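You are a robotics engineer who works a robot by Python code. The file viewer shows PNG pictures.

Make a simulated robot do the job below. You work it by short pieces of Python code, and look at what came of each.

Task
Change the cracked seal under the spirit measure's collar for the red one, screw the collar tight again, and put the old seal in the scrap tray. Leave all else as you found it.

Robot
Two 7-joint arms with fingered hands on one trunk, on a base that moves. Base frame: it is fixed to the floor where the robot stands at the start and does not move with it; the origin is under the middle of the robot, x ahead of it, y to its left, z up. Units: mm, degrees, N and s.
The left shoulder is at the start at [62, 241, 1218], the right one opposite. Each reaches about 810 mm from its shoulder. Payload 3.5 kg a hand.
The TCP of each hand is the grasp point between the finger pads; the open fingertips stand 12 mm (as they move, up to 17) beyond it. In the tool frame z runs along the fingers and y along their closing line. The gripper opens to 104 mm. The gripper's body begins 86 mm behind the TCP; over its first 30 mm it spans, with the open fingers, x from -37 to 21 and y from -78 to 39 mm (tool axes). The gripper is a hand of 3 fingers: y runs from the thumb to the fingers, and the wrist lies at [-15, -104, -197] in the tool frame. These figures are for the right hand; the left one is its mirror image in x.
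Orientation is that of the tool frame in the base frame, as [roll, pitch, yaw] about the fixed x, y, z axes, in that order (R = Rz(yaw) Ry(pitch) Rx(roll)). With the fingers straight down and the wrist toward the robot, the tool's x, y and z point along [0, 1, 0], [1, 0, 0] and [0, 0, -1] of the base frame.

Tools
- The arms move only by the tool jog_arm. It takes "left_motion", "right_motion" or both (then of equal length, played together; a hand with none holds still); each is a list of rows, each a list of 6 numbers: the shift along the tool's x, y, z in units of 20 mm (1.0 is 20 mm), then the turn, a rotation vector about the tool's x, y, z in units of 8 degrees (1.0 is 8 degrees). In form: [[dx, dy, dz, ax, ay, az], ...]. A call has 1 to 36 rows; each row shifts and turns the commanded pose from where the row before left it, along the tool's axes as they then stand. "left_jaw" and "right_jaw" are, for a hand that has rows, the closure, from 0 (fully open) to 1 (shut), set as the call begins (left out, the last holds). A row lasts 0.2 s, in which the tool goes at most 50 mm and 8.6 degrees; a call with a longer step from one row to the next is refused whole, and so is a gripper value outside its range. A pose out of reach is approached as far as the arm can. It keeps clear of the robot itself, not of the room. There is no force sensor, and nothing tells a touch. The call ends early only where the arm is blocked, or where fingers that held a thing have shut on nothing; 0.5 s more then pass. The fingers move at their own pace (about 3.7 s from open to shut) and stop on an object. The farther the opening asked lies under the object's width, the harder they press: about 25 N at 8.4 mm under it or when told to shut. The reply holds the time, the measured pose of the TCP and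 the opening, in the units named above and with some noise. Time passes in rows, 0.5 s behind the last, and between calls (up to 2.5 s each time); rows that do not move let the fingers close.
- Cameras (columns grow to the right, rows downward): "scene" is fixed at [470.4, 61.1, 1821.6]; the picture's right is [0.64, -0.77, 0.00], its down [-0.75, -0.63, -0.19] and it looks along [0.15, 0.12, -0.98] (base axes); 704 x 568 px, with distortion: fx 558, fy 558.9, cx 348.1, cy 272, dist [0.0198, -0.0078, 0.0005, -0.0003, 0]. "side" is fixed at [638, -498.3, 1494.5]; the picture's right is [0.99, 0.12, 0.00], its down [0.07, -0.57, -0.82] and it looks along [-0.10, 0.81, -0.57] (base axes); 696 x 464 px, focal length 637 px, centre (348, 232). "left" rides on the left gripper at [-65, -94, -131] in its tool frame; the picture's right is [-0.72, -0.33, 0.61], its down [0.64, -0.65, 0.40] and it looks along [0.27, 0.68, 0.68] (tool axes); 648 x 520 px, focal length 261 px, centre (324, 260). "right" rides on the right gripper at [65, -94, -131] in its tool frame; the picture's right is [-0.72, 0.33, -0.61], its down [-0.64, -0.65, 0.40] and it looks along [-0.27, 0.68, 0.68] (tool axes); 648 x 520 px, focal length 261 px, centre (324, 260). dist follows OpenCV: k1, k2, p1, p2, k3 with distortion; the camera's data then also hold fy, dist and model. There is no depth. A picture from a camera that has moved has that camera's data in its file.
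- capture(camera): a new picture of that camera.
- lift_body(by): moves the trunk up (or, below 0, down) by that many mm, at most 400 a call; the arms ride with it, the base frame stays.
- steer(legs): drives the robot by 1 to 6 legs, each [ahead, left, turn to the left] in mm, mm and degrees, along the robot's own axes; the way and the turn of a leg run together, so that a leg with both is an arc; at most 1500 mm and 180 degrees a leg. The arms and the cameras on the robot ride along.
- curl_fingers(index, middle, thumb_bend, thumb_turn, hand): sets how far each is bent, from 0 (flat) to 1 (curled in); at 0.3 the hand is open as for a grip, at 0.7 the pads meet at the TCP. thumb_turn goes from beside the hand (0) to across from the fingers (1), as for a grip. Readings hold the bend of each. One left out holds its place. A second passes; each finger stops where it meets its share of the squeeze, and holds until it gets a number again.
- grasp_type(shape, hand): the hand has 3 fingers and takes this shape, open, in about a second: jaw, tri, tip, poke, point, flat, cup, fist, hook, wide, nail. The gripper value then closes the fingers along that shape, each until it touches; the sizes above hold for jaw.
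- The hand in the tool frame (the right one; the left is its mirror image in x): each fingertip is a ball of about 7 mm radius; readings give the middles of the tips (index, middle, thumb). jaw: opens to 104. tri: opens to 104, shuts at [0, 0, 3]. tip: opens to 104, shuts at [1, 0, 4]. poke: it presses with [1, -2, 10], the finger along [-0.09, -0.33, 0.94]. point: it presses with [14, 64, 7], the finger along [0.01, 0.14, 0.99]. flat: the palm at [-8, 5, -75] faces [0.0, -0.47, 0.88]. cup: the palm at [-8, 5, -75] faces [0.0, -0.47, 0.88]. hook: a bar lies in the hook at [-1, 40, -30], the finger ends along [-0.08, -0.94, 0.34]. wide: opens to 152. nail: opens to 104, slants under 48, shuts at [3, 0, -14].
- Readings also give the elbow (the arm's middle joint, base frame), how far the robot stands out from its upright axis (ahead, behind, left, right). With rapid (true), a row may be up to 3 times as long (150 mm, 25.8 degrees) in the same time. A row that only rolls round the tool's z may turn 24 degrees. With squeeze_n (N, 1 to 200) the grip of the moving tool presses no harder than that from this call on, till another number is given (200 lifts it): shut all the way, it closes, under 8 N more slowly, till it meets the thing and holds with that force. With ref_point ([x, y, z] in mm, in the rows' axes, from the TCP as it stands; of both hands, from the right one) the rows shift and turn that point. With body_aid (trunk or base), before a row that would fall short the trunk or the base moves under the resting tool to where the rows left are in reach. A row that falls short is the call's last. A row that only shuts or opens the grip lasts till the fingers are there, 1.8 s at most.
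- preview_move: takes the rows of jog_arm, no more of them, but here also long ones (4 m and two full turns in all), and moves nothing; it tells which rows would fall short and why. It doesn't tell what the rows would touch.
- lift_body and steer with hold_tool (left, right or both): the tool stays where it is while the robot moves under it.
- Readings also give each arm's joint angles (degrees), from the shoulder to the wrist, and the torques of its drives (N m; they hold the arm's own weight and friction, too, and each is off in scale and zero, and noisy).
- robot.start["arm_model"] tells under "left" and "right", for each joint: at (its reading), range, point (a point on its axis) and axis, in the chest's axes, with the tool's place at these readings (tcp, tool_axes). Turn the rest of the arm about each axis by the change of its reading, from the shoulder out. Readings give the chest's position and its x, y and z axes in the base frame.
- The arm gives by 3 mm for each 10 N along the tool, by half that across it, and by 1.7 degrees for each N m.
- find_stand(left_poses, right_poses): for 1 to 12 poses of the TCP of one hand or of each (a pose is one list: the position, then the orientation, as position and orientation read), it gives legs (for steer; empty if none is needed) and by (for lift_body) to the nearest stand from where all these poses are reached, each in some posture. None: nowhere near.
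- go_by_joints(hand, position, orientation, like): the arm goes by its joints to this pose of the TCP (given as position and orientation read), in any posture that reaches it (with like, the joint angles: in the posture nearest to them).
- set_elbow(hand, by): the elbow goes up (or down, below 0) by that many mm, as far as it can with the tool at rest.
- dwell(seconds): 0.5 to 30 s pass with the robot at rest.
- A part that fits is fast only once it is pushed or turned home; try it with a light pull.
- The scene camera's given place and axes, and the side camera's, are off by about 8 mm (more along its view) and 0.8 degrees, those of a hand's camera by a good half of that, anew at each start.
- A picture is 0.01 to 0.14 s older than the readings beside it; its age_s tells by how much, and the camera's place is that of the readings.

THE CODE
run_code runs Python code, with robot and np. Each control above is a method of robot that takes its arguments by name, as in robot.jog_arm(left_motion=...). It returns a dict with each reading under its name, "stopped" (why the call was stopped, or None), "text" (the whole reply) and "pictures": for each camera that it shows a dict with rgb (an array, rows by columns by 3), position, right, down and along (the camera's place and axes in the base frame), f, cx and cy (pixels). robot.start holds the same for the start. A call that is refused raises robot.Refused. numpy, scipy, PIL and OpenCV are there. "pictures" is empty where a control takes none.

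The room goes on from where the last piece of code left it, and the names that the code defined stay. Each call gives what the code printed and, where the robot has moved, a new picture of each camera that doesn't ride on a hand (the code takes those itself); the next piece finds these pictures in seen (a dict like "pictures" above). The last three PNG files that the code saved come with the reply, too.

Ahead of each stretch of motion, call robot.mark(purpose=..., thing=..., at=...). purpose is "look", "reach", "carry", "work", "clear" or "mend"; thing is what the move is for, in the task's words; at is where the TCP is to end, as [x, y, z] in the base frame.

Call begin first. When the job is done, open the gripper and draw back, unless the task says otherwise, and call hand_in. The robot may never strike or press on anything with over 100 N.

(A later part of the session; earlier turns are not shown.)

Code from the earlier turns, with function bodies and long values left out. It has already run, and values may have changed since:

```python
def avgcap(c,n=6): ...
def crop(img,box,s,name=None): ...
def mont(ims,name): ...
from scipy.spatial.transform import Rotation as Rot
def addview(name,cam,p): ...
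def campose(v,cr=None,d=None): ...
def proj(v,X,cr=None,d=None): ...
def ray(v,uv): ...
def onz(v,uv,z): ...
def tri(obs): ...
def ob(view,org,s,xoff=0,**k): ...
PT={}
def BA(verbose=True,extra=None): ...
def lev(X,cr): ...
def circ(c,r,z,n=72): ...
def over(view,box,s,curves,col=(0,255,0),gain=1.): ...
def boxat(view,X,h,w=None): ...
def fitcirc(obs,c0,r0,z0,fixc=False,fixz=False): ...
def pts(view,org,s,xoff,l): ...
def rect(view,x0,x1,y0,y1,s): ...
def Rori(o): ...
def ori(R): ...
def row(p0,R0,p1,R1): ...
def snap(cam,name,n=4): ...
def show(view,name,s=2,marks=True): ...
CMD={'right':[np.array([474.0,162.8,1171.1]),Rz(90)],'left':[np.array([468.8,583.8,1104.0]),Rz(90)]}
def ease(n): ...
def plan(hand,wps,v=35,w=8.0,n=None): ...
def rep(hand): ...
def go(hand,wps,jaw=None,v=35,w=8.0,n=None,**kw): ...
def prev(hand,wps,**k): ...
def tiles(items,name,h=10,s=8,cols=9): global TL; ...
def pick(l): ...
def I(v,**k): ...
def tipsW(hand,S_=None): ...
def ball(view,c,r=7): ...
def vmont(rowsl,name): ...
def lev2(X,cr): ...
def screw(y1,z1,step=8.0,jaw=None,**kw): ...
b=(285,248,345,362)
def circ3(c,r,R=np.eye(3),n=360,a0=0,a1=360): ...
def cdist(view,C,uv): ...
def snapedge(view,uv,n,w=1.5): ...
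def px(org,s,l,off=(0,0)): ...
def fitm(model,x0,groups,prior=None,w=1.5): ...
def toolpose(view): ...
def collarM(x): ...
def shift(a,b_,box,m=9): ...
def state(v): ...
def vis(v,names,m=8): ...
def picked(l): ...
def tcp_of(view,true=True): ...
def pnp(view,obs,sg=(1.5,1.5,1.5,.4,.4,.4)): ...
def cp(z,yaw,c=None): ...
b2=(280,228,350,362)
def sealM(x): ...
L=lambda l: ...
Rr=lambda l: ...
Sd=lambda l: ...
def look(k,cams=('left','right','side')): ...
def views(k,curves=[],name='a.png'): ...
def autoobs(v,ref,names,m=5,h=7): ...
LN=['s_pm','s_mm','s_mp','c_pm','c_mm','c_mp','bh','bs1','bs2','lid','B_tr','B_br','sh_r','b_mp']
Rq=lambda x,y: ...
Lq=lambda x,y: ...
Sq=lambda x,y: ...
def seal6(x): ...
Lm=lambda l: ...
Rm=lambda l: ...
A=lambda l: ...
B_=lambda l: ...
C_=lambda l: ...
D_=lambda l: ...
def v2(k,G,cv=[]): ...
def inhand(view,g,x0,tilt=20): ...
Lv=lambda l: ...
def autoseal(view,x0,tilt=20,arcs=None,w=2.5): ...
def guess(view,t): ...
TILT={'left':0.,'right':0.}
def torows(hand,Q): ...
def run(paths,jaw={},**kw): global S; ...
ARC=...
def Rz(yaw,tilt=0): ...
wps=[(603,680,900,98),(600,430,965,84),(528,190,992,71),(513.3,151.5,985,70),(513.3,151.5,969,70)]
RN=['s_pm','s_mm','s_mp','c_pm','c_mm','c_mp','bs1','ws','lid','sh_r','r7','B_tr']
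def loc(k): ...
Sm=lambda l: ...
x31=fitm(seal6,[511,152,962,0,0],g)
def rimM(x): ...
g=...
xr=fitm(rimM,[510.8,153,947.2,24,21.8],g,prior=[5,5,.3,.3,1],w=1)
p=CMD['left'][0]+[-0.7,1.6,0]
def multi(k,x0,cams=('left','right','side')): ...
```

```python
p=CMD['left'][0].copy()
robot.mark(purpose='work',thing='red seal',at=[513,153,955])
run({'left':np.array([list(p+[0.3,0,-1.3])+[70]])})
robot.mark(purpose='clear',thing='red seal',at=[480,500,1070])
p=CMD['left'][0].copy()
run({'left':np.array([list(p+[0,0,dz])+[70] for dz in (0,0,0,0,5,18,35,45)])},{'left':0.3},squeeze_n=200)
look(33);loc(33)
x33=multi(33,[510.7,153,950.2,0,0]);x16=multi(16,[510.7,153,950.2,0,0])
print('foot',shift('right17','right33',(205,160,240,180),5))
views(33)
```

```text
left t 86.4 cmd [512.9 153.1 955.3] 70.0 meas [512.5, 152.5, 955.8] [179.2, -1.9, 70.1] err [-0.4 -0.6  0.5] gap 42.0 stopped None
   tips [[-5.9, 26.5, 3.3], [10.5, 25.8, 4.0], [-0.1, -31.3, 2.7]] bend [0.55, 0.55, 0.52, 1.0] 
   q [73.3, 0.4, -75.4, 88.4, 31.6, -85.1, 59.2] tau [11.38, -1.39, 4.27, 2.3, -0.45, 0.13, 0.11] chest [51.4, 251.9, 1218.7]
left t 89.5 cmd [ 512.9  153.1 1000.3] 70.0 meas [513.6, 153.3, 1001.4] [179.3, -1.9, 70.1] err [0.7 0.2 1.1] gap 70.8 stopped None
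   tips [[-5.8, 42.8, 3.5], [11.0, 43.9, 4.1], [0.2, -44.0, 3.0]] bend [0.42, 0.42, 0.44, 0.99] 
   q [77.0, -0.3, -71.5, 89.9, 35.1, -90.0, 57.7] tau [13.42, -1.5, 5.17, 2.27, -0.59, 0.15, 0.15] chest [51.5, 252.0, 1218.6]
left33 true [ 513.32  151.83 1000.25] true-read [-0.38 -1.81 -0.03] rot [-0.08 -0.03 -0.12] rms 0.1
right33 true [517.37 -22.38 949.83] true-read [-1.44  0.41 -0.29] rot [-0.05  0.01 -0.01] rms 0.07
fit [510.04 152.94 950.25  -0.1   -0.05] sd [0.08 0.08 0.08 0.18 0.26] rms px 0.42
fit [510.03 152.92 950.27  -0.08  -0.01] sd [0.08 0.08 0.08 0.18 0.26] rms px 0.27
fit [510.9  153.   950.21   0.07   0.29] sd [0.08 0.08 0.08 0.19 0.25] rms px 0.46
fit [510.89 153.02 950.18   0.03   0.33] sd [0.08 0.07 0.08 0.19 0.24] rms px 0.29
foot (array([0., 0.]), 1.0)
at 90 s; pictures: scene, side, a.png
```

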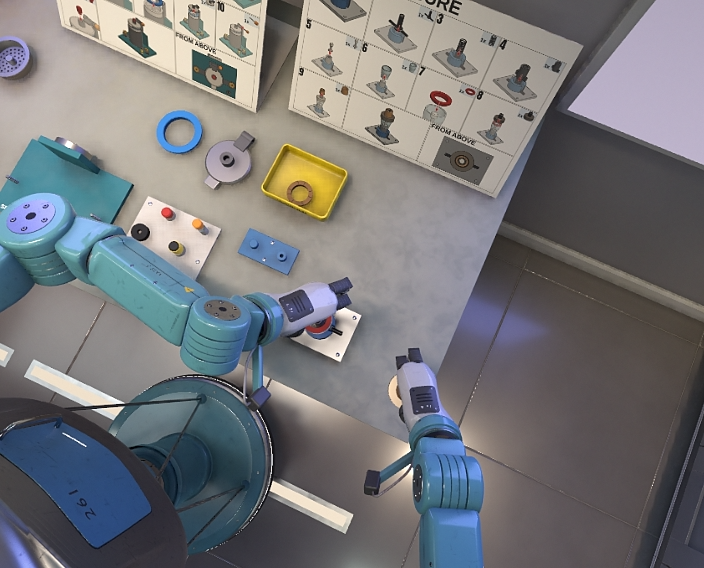

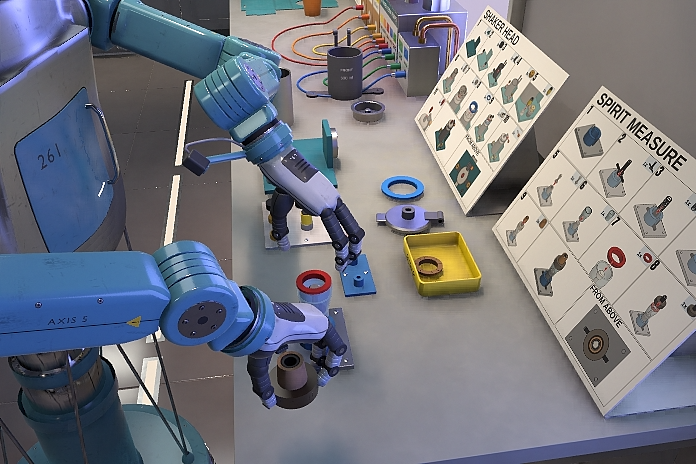

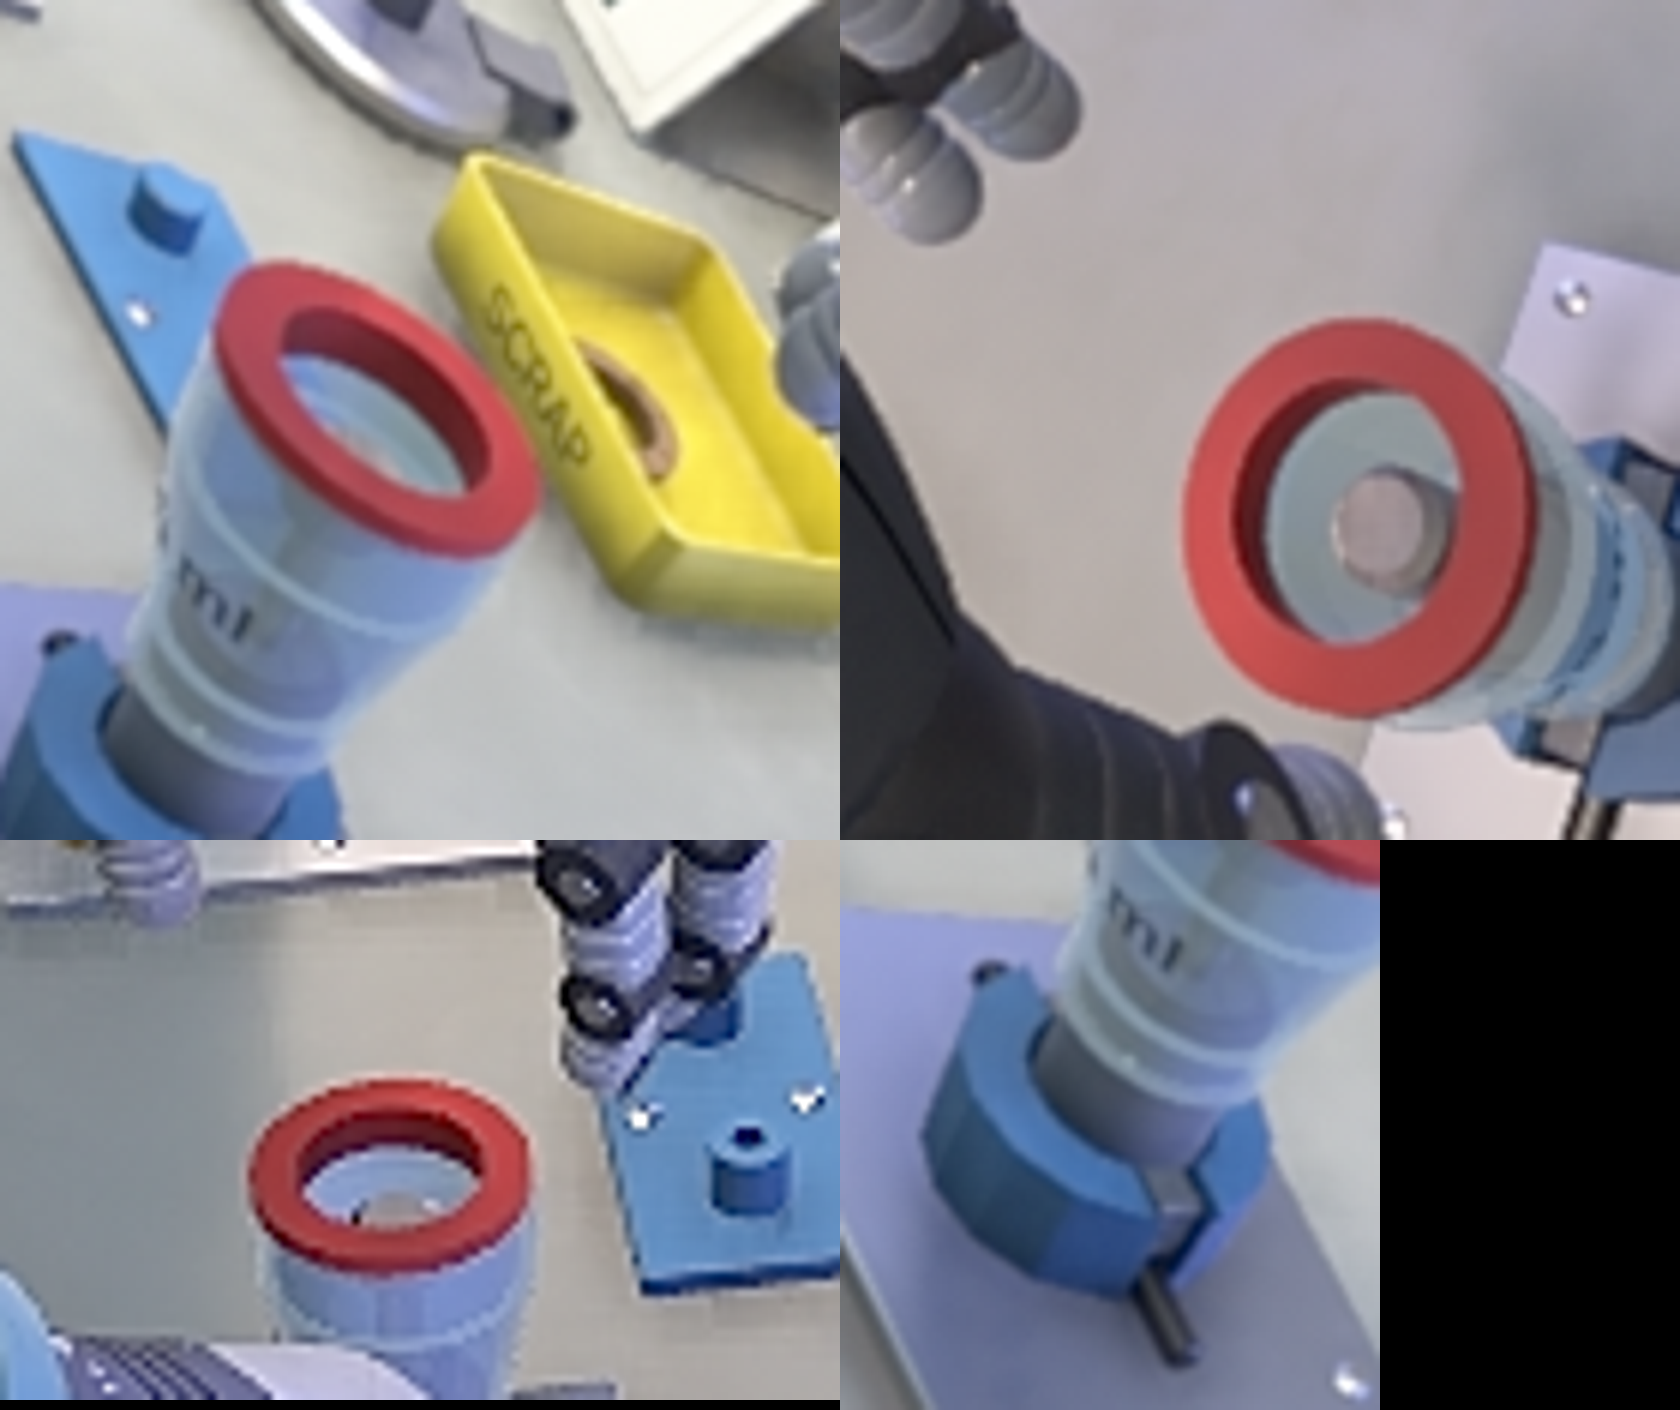

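```python
GC=np.array([510.1,152.9])
TILT['left']=0.
QL=plan('left',[(508,215,1030,70),(480,490,1080,70)],v=45,n=10)
QL=np.vstack([QL,[QL[-1]]*4])
QR=plan('right',[(519,30,980,135),(516,135,983,135),(515.5,152.5,978,135),(515.5,152.5,967,135)],n=12)
QR=np.vstack([[list(CMD['right'][0])+[135]]*2,QR])
r=robot.preview_move(left_motion=torows('left',QL),right_motion=torows('right',QR));print(r['text'])
if 'every row is in reach' in r['text']:
    robot.mark(purpose='carry',thing="spirit measure's collar",at=[515,152,953])
    run({'left':QL,'right':QR},{'left':0.0})
    look(34)
    ob_=autoobs('right34','right14',['s_mp','s_pp','s_mm','c_pp','c_mp','c_mm','bs1','bs2','bh','ws','lid','B_tr','fa']);print(list(ob_));pnp('right34',ob_)
    ob_=autoobs('left34','left0',['s_mp','s_pp','s_mm','c_pp','c_mp','c_mm','bs1','bs2','bh','ws','lid','B_br','fa','b_mm','b_pp','w_pm']);print(list(ob_));pnp('left34',ob_)
    bL=boxat('left34',np.r_[GC,925],60,70);print(bL)
    vmont([[over('right34',(205,255,375,395),6,[],gain=1.3),over('side34',b2,6.3,[],gain=1.5)],[over('left34',bL,7,[],gain=1.3)]],'a.png')
```

```text
every row is in reach
left fingertips at the last pose, as now bent (base frame): [[520.0, 470.0, 1075.0], [526.0, 485.0, 1075.0], [440.0, 505.0, 1076.0]]
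right fingertips at the last pose, as now bent (base frame): [[532.0, 179.0, 964.0], [542.0, 164.0, 964.0], [491.0, 129.0, 965.0]]
left t 92.7 cmd [ 480.  490. 1080.] 70.0 meas [480.3, 489.6, 1076.3] [179.8, 0.1, 70.0] err [ 0.3 -0.4 -3.7] gap 98.8 stopped None
   tips [[-5.9, 58.2, 2.0], [10.6, 59.6, 4.5], [0.1, -59.1, 2.5]] bend [0.31, 0.3, 0.33, 0.98] 
   q [68.4, 59.6, -43.9, 124.2, 67.5, -84.9, 34.8] tau [9.68, 3.48, 5.09, 0.83, -0.4, 0.36, 0.15] chest [51.5, 251.8, 1218.8]
right t 92.7 cmd [515.5 152.5 967. ] 135.0 meas [514.2, 155.0, 967.3] [179.9, 0.2, 134.8] err [-1.3  2.5  0.3] gap 41.7 stopped None
   tips [[6.3, 29.4, 3.5], [-11.1, 26.0, 3.9], [0.2, -34.2, 3.0]] bend [0.53, 0.55, 0.55, 1.0] 
   q [111.4, 37.8, -119.1, 108.1, 72.3, -34.8, 36.6] tau [8.48, -0.46, 8.05, -0.29, -0.19, 0.88, 0.01] chest [51.5, 251.8, 1218.8]
['s_mp', 's_pp', 'c_pp', 'c_mp', 'c_mm', 'bs1', 'bs2', 'bh', 'ws', 'lid']
right34 true [512.68 155.58 965.92] true-read [-1.12  1.36 -1.64] rot [-0.07  0.03 -0.06] rms 0.13
['bs1', 'bs2', 'ws', 'lid', 'B_br', 'b_mm', 'b_pp']
left34 true [ 479.64  488.56 1075.77] true-read [-1.05 -0.88 -0.43] rot [-0.1  -0.01  0.03] rms 0.32
(504, 19, 644, 139)
at 93 s; pictures: scene, side, a.png
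```

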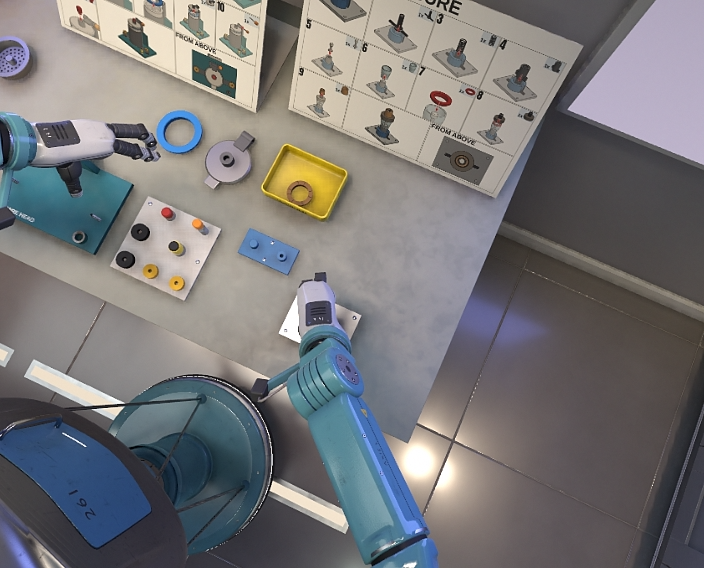

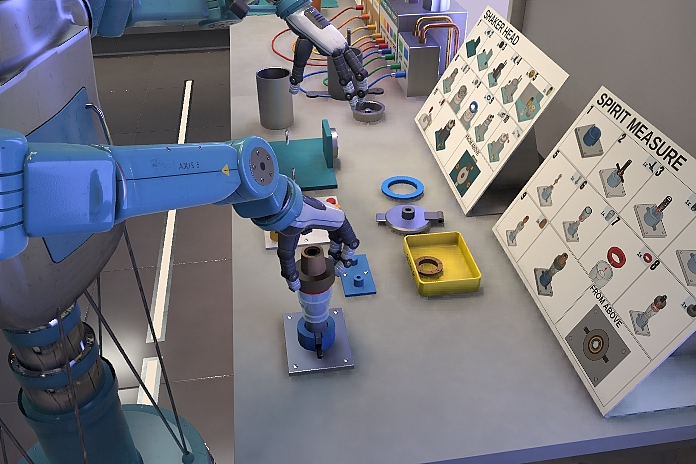

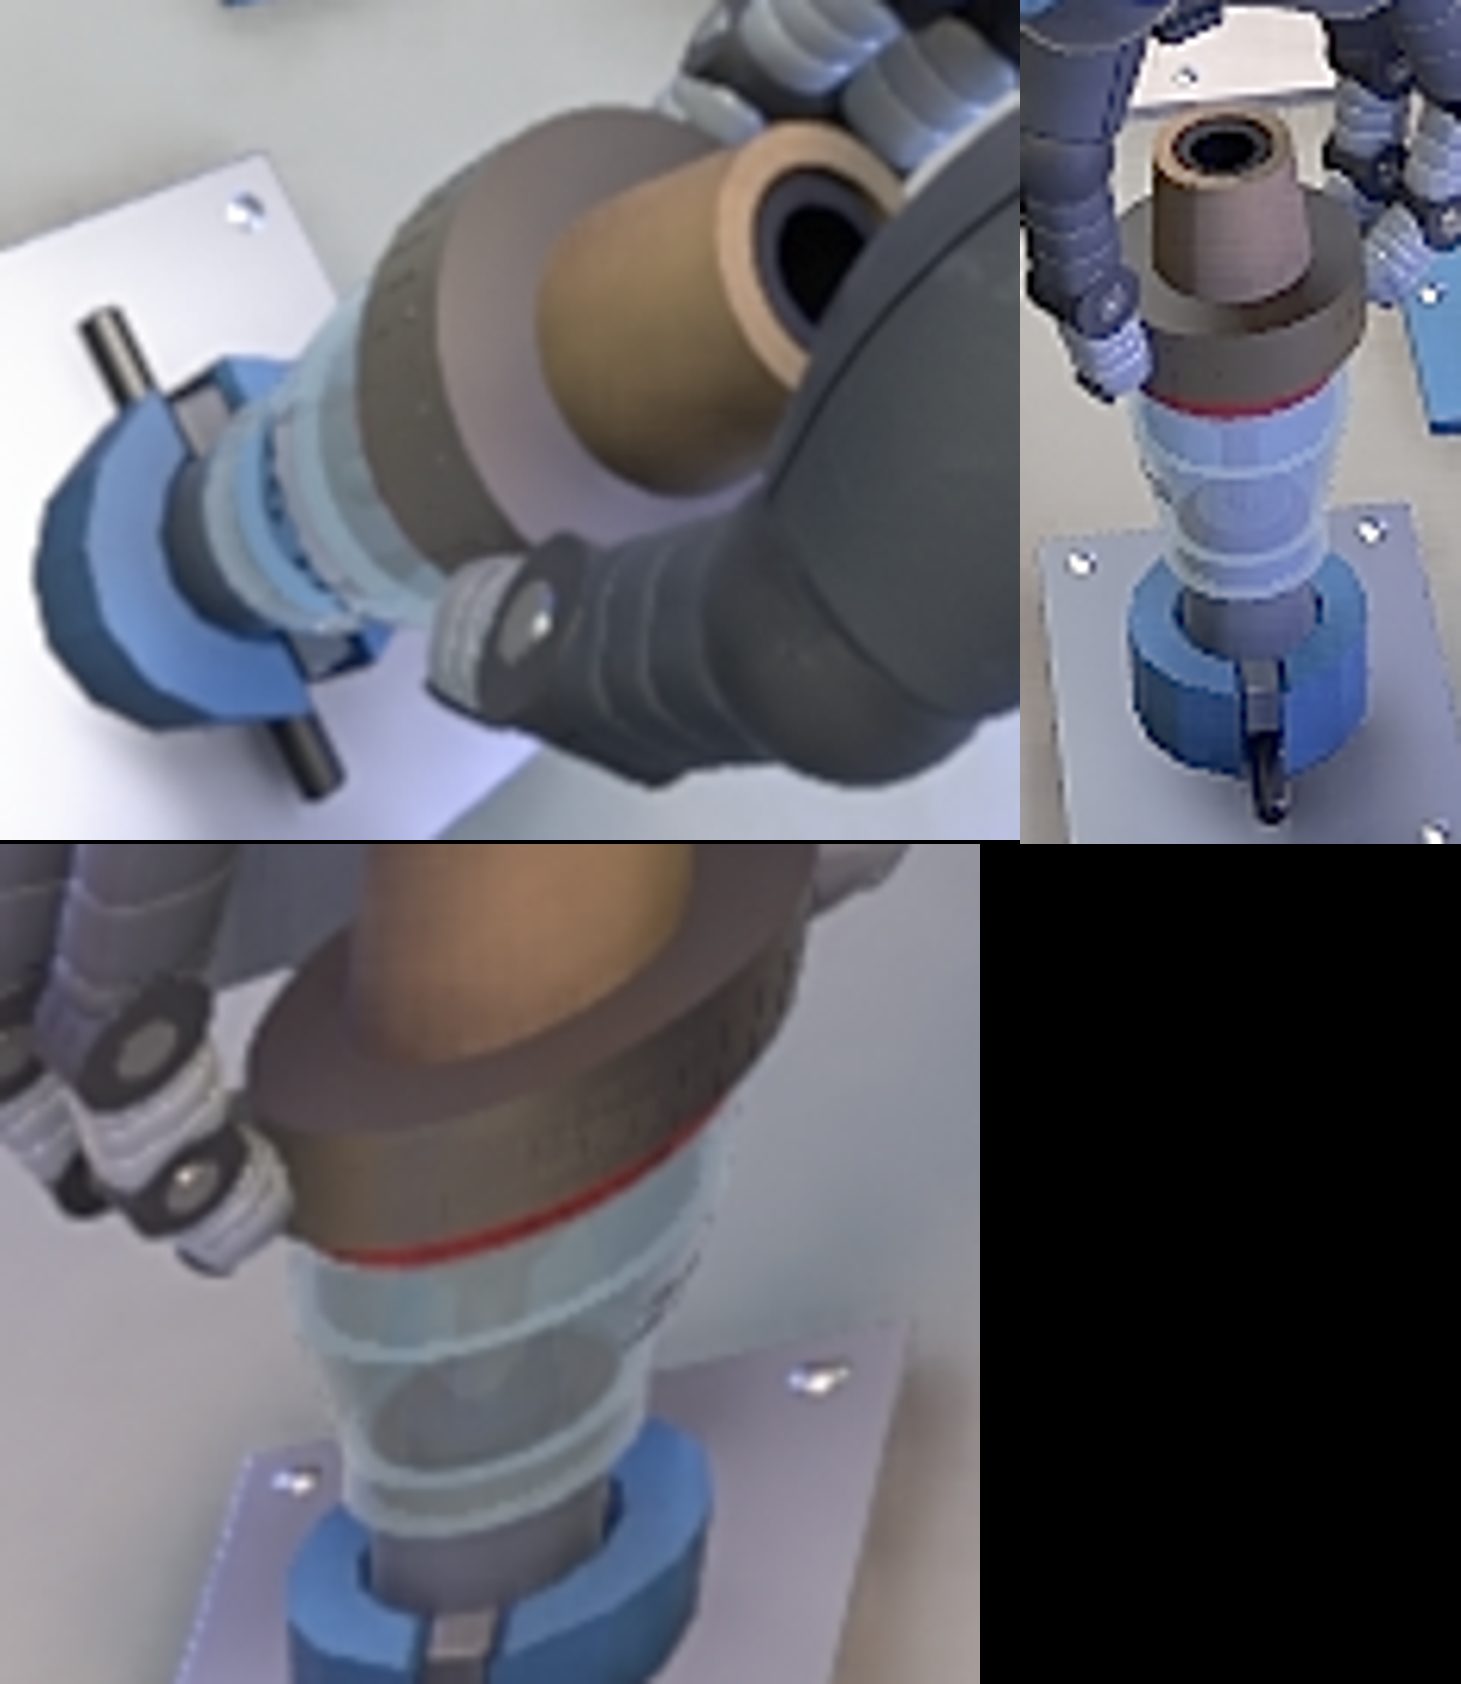

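```python
Lc=lambda l:px((504,19),7,l,(0,844))
ob_.update({'s_pp':Lc([(296,1480)])[0],'s_mm':Lc([(820,1377)])[0],'c_pp':Lc([(0,0)])[0]});del ob_['c_pp']
ob_['s_pm']=ob_.pop('s_pp');print({n:(proj('left34',PT[n])-u).round(1) for n,u in ob_.items()})
pnp('left34',ob_)
g=[('right34','top',px((205,255),6,[(440,255),(438,345),(460,430),(505,512),(466,178),(522,126),(610,106),(680,119)])),
('right34','bot',px((205,255),6,[(374,277),(358,355),(366,445),(406,535)])),
('right34','stem',px((205,255),6,[(752,225),(767,182),(810,164),(855,184),(763,290),(792,333)])),
('side34','stem',px((280,228),6.3,[(1173,146),(1272,144),(1223,114),(1223,175)],(1020,0))),
('side34','bot',px((280,228),6.3,[(1230,402),(1180,395),(1300,390),(1345,360)],(1020,0))),
('left34','bot',Lc([(400,1248),(500,1225),(600,1183),(690,1122),(770,1035)])),('left34','top',Lc([(248,1070),(280,995),(400,1131),(550,1088),(700,1000)])),('left34','corkb',Lc([(420,1063),(520,1040),(620,975)]))]
xc=fitm(collarM,[510,153,972,0,0],g,prior=[9,9,9,3,3])
pT,RT=tcp_of('right34');print('in tool',RT.T@(xc[:3]-pT))
Rc=Rot.from_rotvec(np.radians([xc[3],xc[4],0])).as_matrix();print('mouth centre',xc[:3]-17.5*Rc[:,2])
cv=[c[::6] for c in collarM(xc).values()]+[seal6(x33)['outb'][::6]]
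vmont([[over('right34',(205,255,375,395),6,cv,gain=1.3),over('side34',b2,6.3,cv,gain=1.5)],[over('left34',bL,7,cv,gain=1.3)]],'a.png')
```

```text
{'bs1': array([0.2, 0. ]), 'bs2': array([0.2, 0.1]), 'ws': array([-0.1,  0.1]), 'lid': array([ 0. , -0.1]), 'B_br': array([-0.6,  0. ]), 'b_mm': array([0.1, 0.1]), 'b_pp': array([-0.1, -0.9]), 's_mm': array([-0.5,  0.4]), 's_pm': array([0.3, 0.3])}
left34 true [ 479.39  488.19 1075.49] true-read [-1.3  -1.25 -0.7 ] rot [-0.04 -0.09  0.04] rms 0.3
fit [509.82 152.71 972.29  -0.12  -0.68] sd [0.13 0.11 0.16 0.26 0.24] rms px 0.55
in tool [-0.04 -4.04 -6.38]
mouth centre [510.03 152.68 954.79]
at 93 s; pictures: a.png
```

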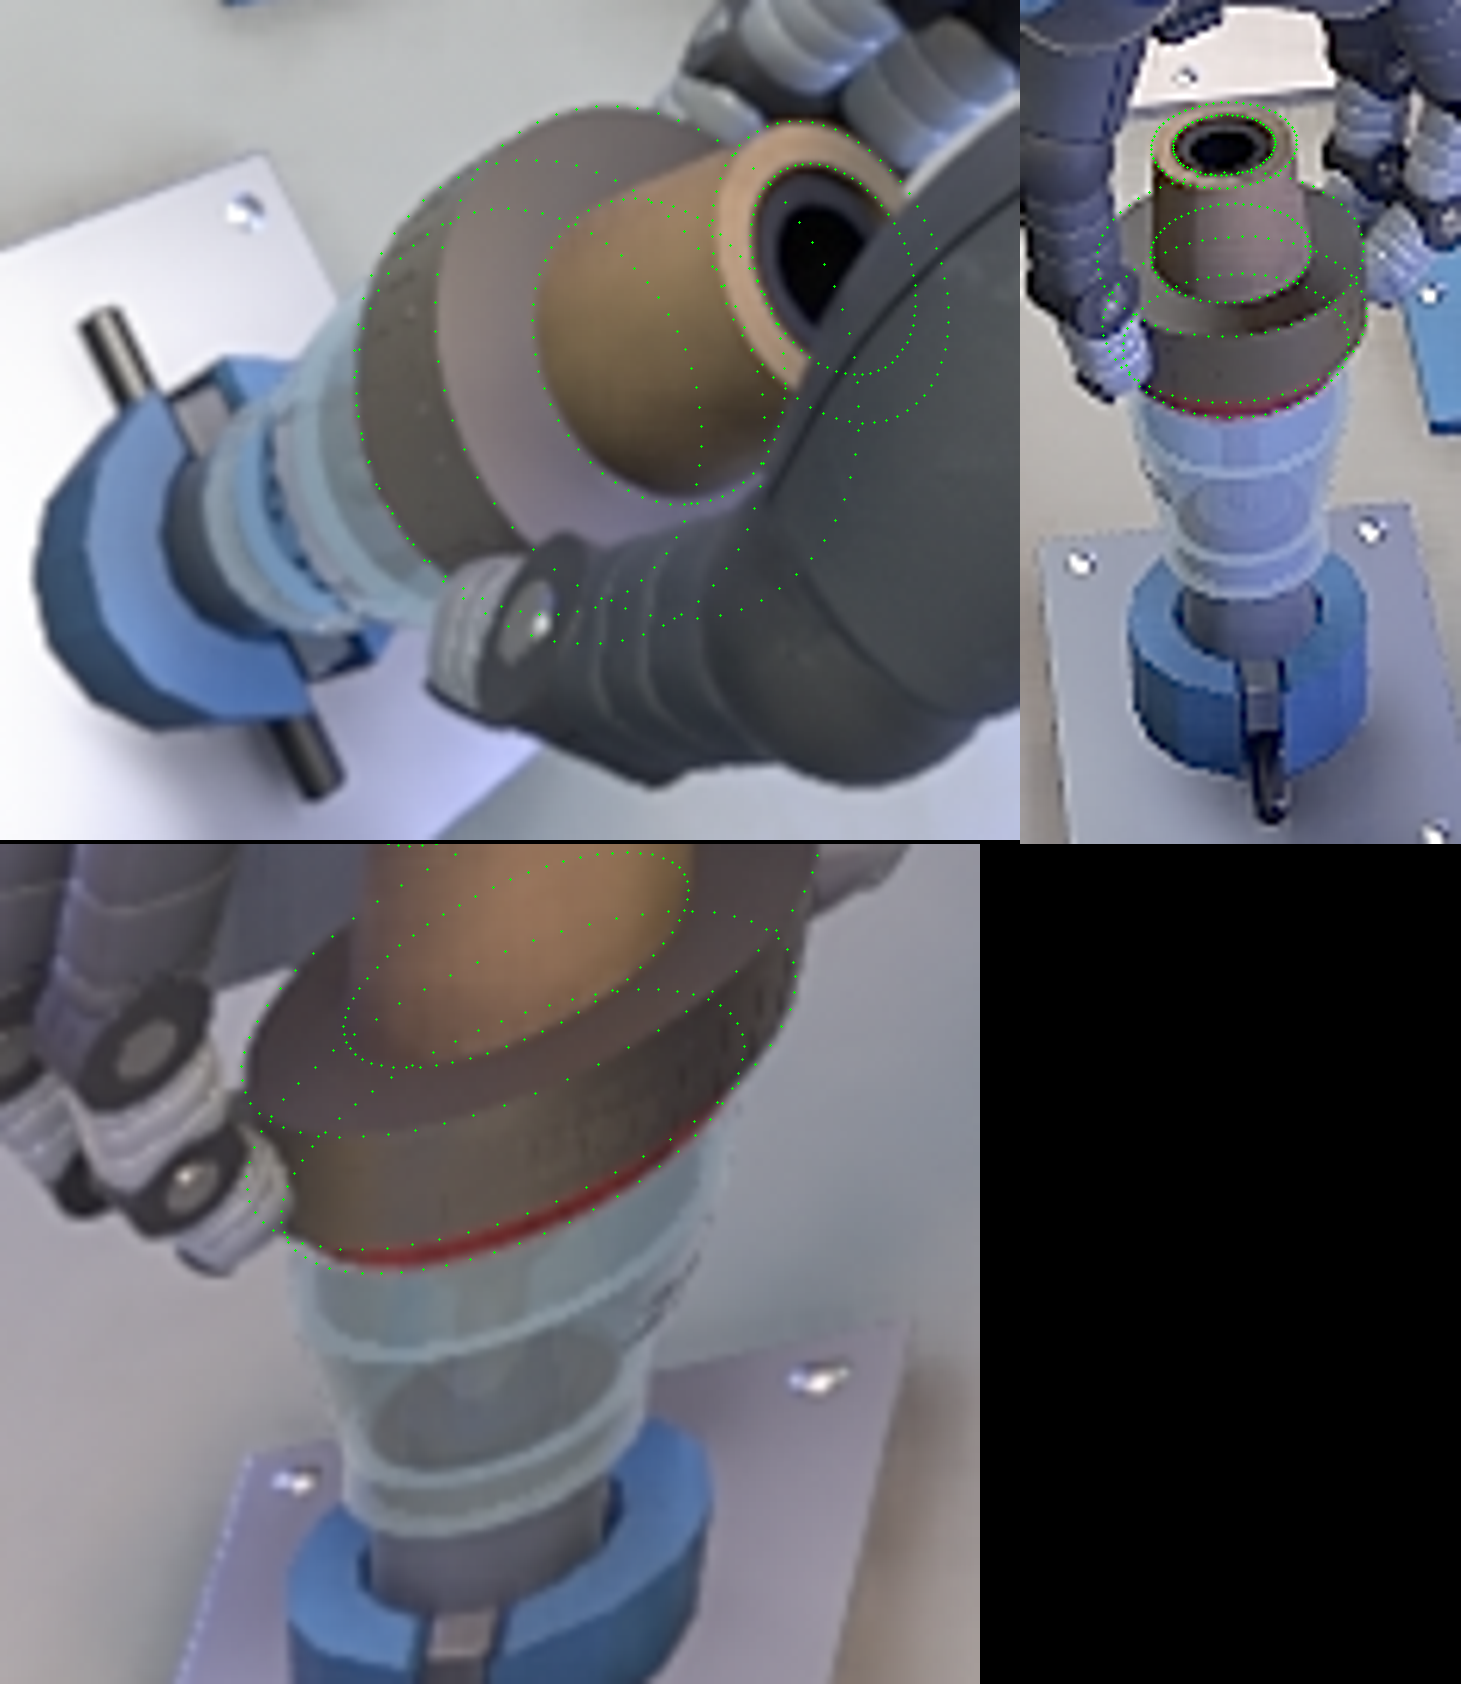

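```python
E=np.array([1.5,-3.3,0]);AXc=(CMD['right'][0]+Rz(135)@E)[:2]+[0.1,0.1];print(AXc)
run({'right':np.array([cp(z,135) for z in (964.5,962,959.5,957,954.5,952.8,951.8)])})
look(35);state('side35')
def v3(k):
    k=str(k);vmont([[over('right'+k,(205,255,375,395),6,[],gain=1.3),over('side'+k,b,7.3,[],gain=1.5)],[over('left'+k,bL,6,[],gain=1.3),over('side3',b,7.3,[],gain=1.5)]],'a.png')
v3(35)
```

```text
[512.21 151.33]
right t 94.2 cmd [515.6 152.6 951.8] 135.0 meas [515.8, 153.5, 953.1] [-180.0, 0.3, 134.8] err [0.2 0.9 1.3] gap 41.7 stopped None
   tips [[6.5, 28.0, 3.7], [-11.1, 26.0, 3.9], [0.2, -34.2, 3.0]] bend [0.54, 0.55, 0.55, 1.0] 
   q [109.4, 37.4, -119.2, 107.4, 69.9, -34.1, 37.6] tau [7.15, -0.69, 6.95, -0.15, -0.21, 0.81, -0.02] chest [51.1, 251.9, 1218.9]
side35 cork (array([ 0.17, -2.67]), 0.94) collar edge (array([ 0.5, -2.5]), 0.93) glass foot (array([ 0.33, -0.17]), 0.96) lug (array([ 0.  , -0.17]), 0.83) bar (array([ 0.  , -0.17]), 0.95)
at 94 s; pictures: scene, side, a.png
```

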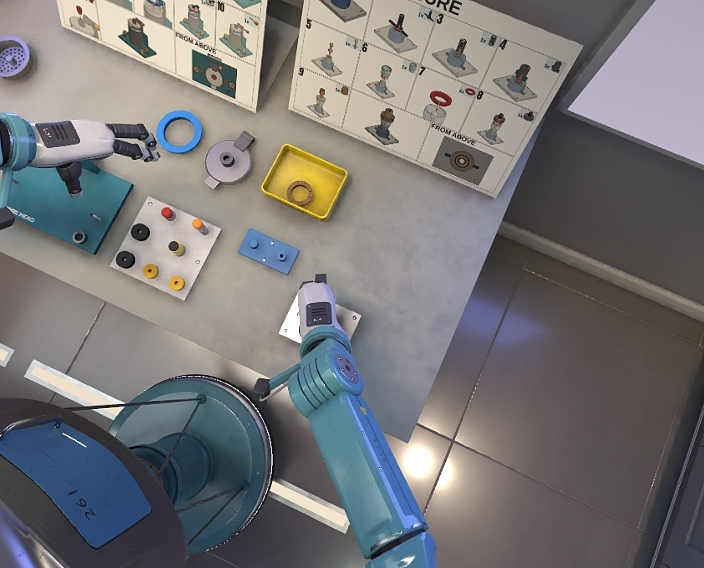

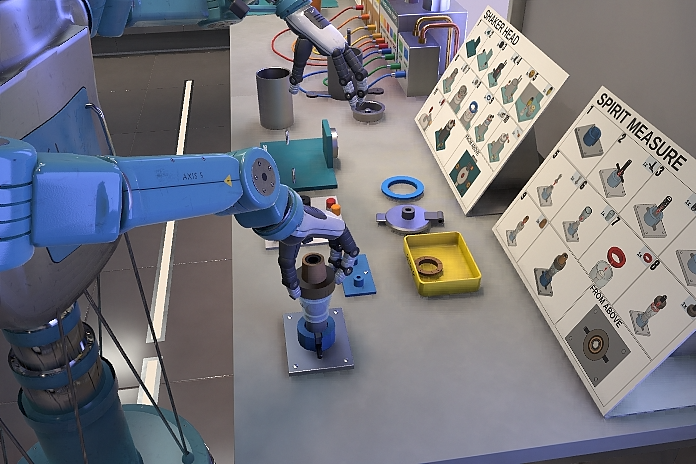

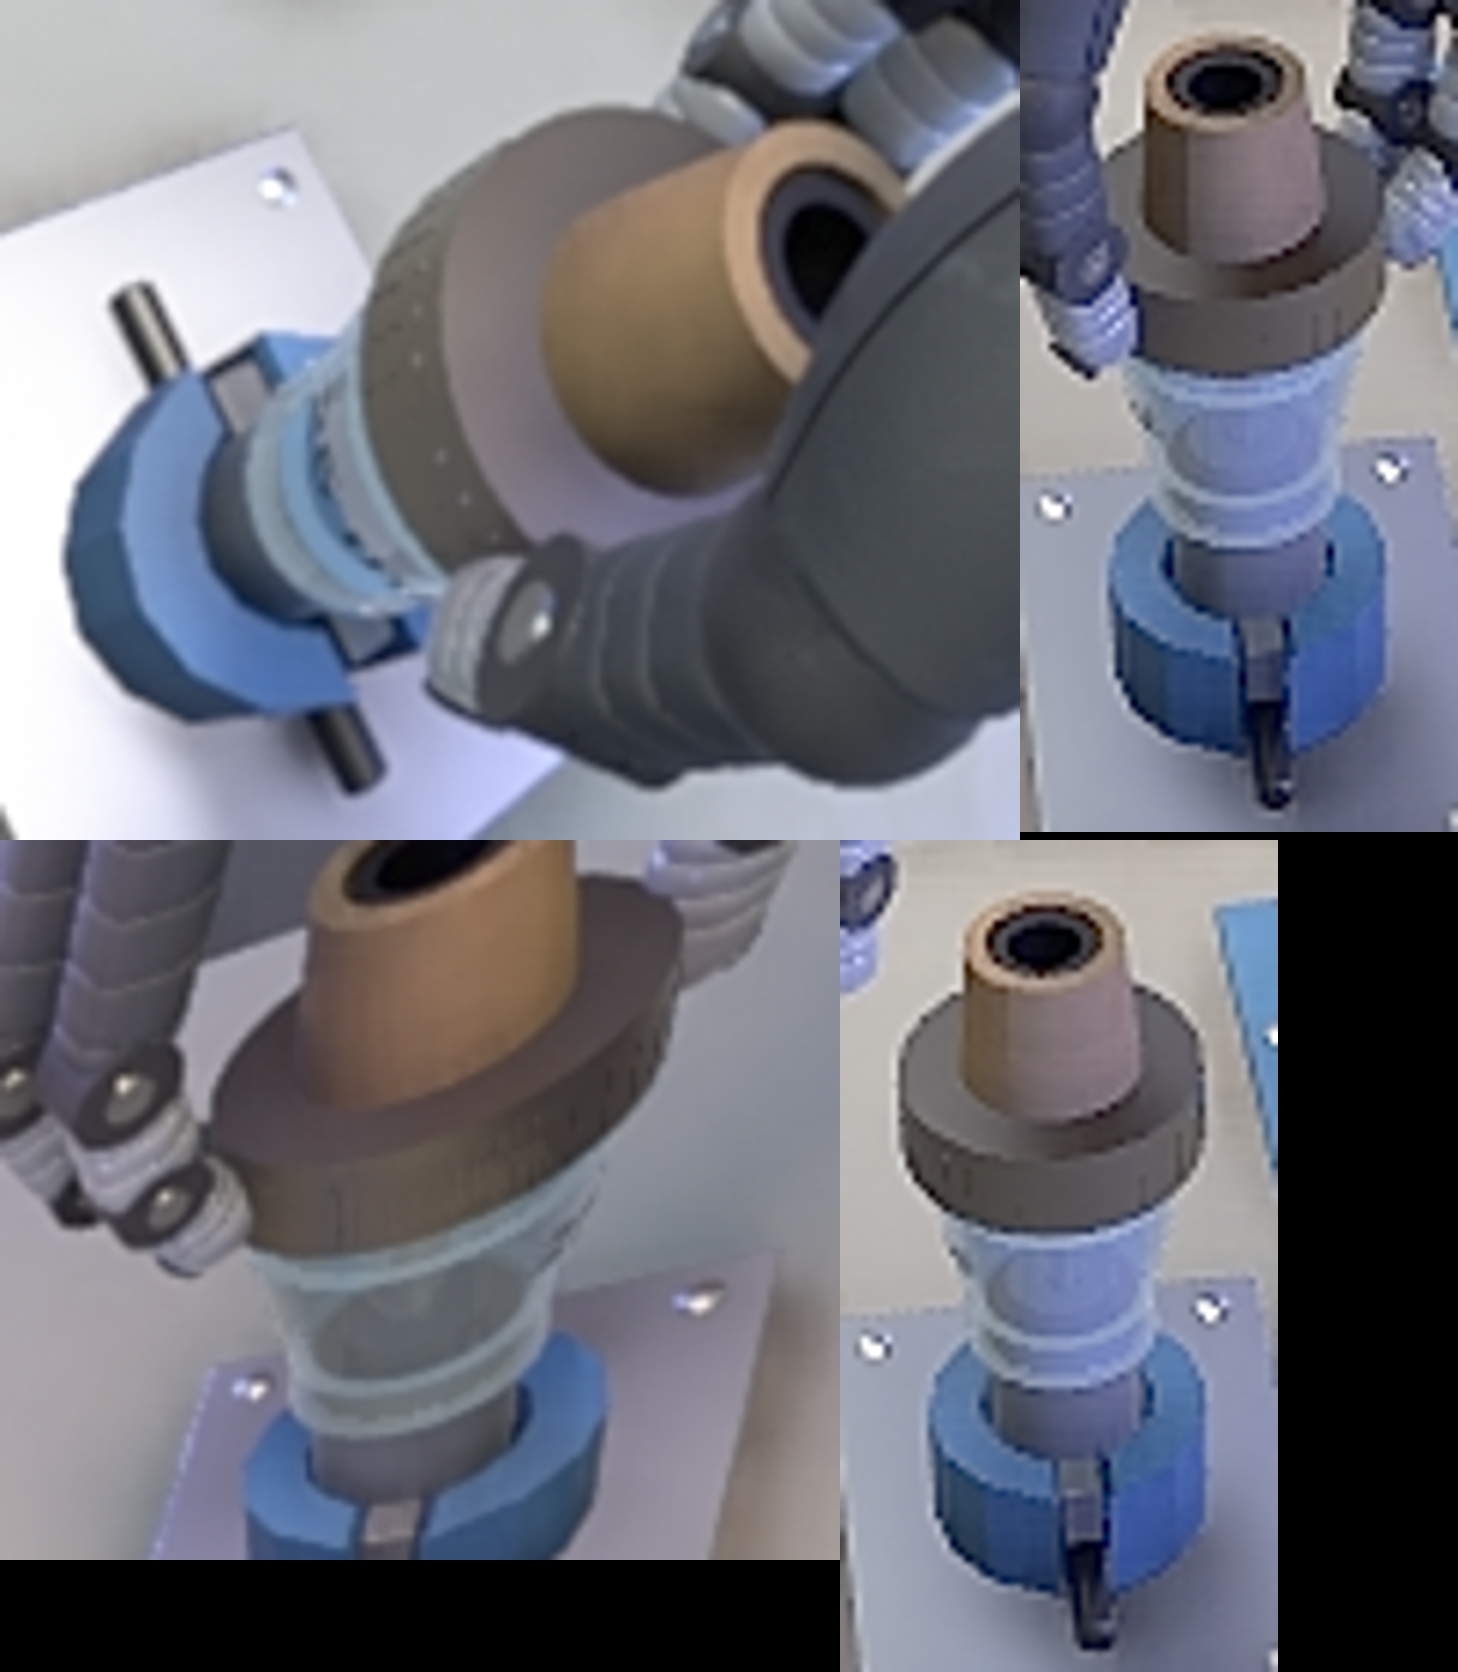

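```python
robot.mark(purpose='work',thing="spirit measure's collar",at=[510,149,951])
screw(-27,950.9,12)
look(36);state('side36');v3(36)
```

```text
right t 98.0 cmd [509.37 149.07 950.9 ] -27.0 meas [509.2, 148.6, 953.3] [-179.8, -0.4, -27.2] err [-0.17 -0.47  2.4 ] gap 41.7 stopped None
   tips [[6.5, 28.0, 3.7], [-11.1, 26.0, 3.9], [0.2, -34.2, 3.0]] bend [0.54, 0.55, 0.55, 1.0] 
   q [104.8, -3.0, -121.4, 59.3, 109.6, -104.4, 172.8] tau [9.14, -0.11, 3.77, -1.55, -0.09, -0.59, 0.04] chest [51.3, 251.8, 1218.8]
side36 cork (array([ 0.67, -1.83]), 0.85) collar edge (array([ 1.5 , -1.67]), 0.78) glass foot (array([0.17, 0.17]), 0.97) lug (array([-0.5 ,  0.33]), 0.86) bar (array([-0.17, -0.17]), 0.97)
at 98 s; pictures: scene, side, a.png
```

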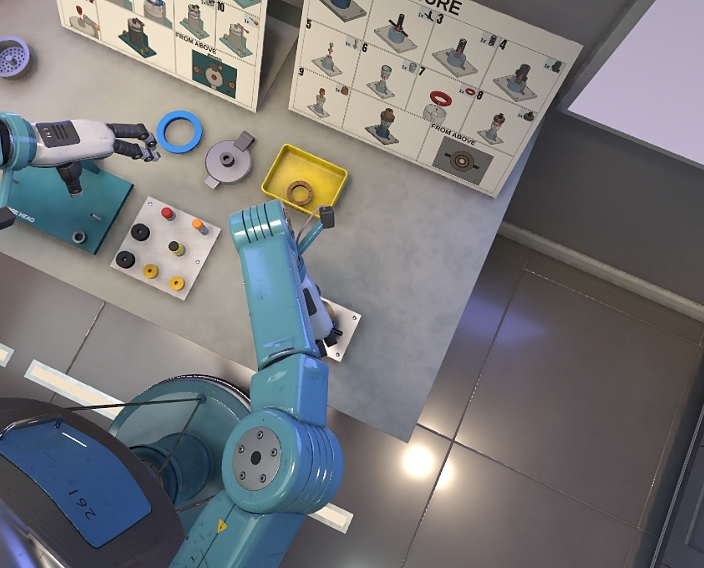

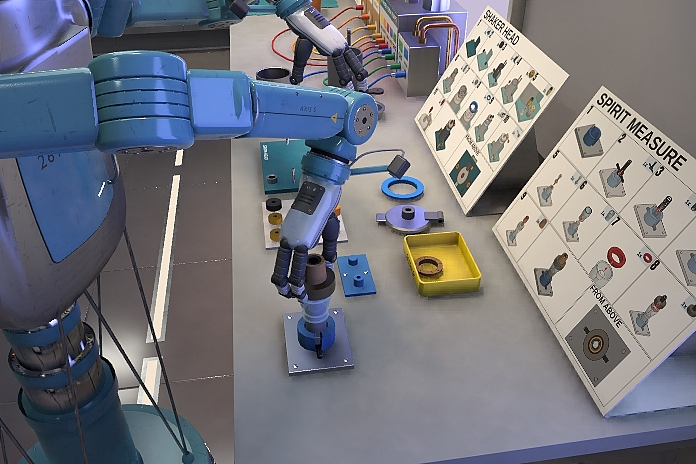

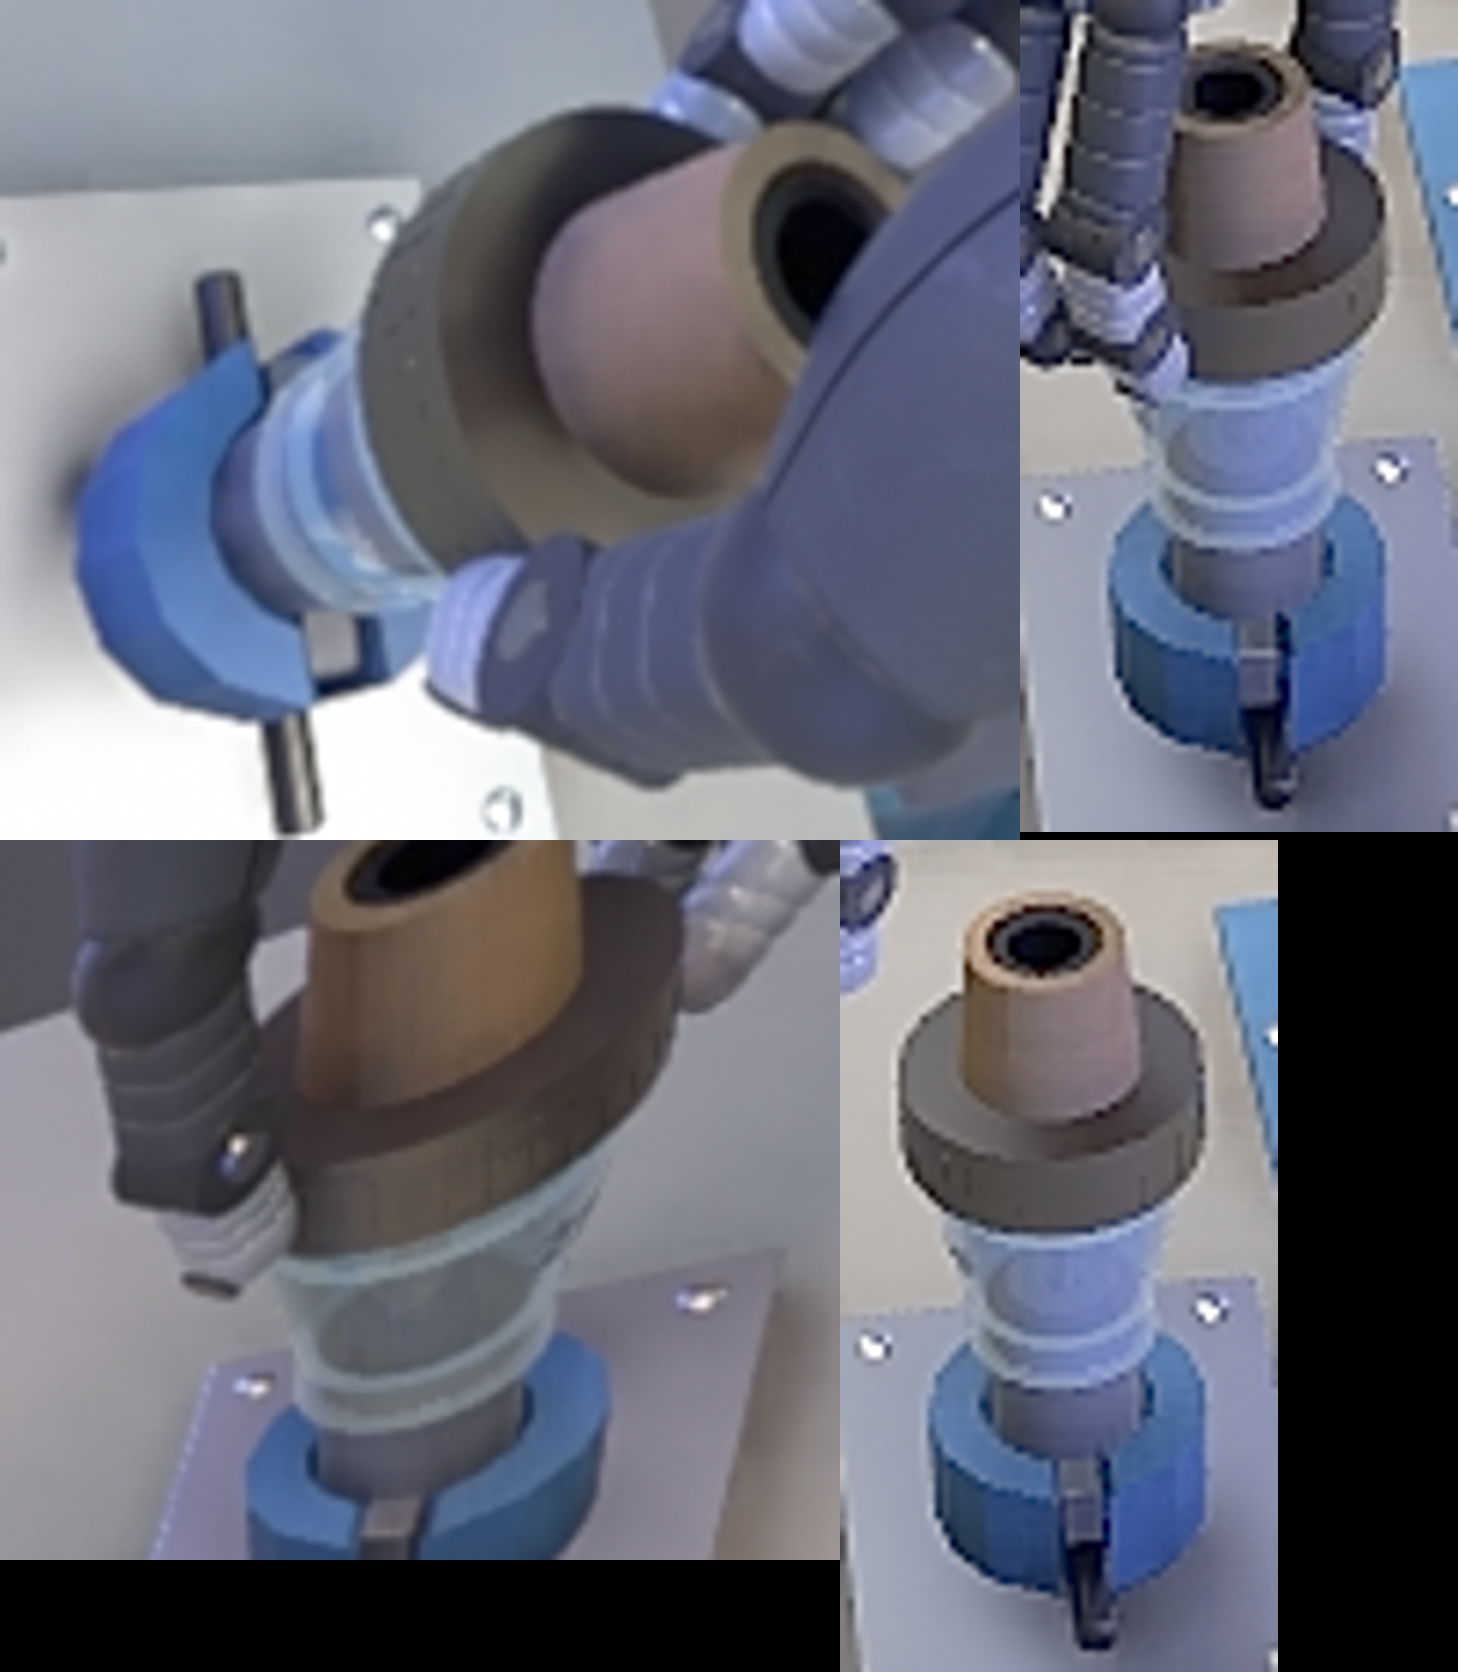

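```python
robot.mark(purpose='reach',thing="spirit measure's collar",at=[511,151,952])
q0=list(CMD['right'][0])+[-27]
E=np.array([0,-1.3,0]);AXc=GC+[2.2,-1.2]
Q=[q0,q0,q0]+[cp(950.9+1.0*t,-27+325*t) for t in ease(17)]
print(robot.preview_move(right_motion=torows('right',np.array(Q)))['text'])
run({'right':np.array(Q)},{'right':0.22})
look(37);state('side37')
run({'right':np.array([Q[-1]]*3)},{'right':1.0})
look(38);state('side38')
vmont([[over('right37',(205,255,375,395),5,[],gain=1.3),over('side37',b,6,[],gain=1.5)],[over('right38',(205,255,375,395),5,[],gain=1.3),over('side38',b,6,[],gain=1.5)]],'a.png')
```

```text
every row is in reach
right fingertips at the last pose, as now bent (base frame): [[489.0, 135.0, 949.0], [483.0, 151.0, 949.0], [542.0, 169.0, 950.0]]
right t 104.0 cmd [511.15 151.09 951.9 ] 298.0 meas [510.9, 153.1, 952.5] [-179.8, 0.0, -62.3] err [-0.25  2.01  0.6 ] gap 81.6 stopped None
   tips [[5.3, 46.9, 4.2], [-11.0, 46.4, 3.6], [0.1, -49.9, 3.2]] bend [0.39, 0.39, 0.38, 0.99] 
   q [93.3, -3.4, -101.6, 38.0, 105.8, -116.2, -165.3] tau [10.0, -1.03, 3.41, -0.47, 0.11, -0.91, -0.07] chest [51.4, 251.9, 1218.9]
side37 cork (array([ 0.  , -1.83]), 0.92) collar edge (array([ 0.17, -1.5 ]), 0.93) glass foot (array([0.  , 0.17]), 0.98) lug (array([-0.5 ,  0.17]), 0.86) bar (array([-0.17, -0.17]), 0.97)
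right t 106.2 cmd [511.15 151.09 951.9 ] 298.0 meas [511.2, 153.2, 952.8] [-179.9, -0.2, -62.3] err [0.05 2.11 0.9 ] gap 44.0 stopped None
   tips [[6.0, 29.9, 4.0], [-11.0, 28.9, 4.3], [0.3, -34.1, 3.5]] bend [0.53, 0.53, 0.54, 1.0] 
   q [93.3, -3.4, -101.6, 38.0, 105.8, -116.2, -165.1] tau [10.91, -0.23, 4.03, -0.19, 0.18, -1.02, -0.02] chest [51.5, 251.9, 1218.9]
side38 cork (array([ 1.33, -2.33]), 0.9) collar edge (array([ 0.83, -2.  ]), 0.94) glass foot (array([ 0.17, -0.5 ]), 0.94) lug (array([ 0.  , -0.67]), 0.86) bar (array([-0.17, -0.17]), 0.96)
at 106 s; pictures: scene, side, a.png
```

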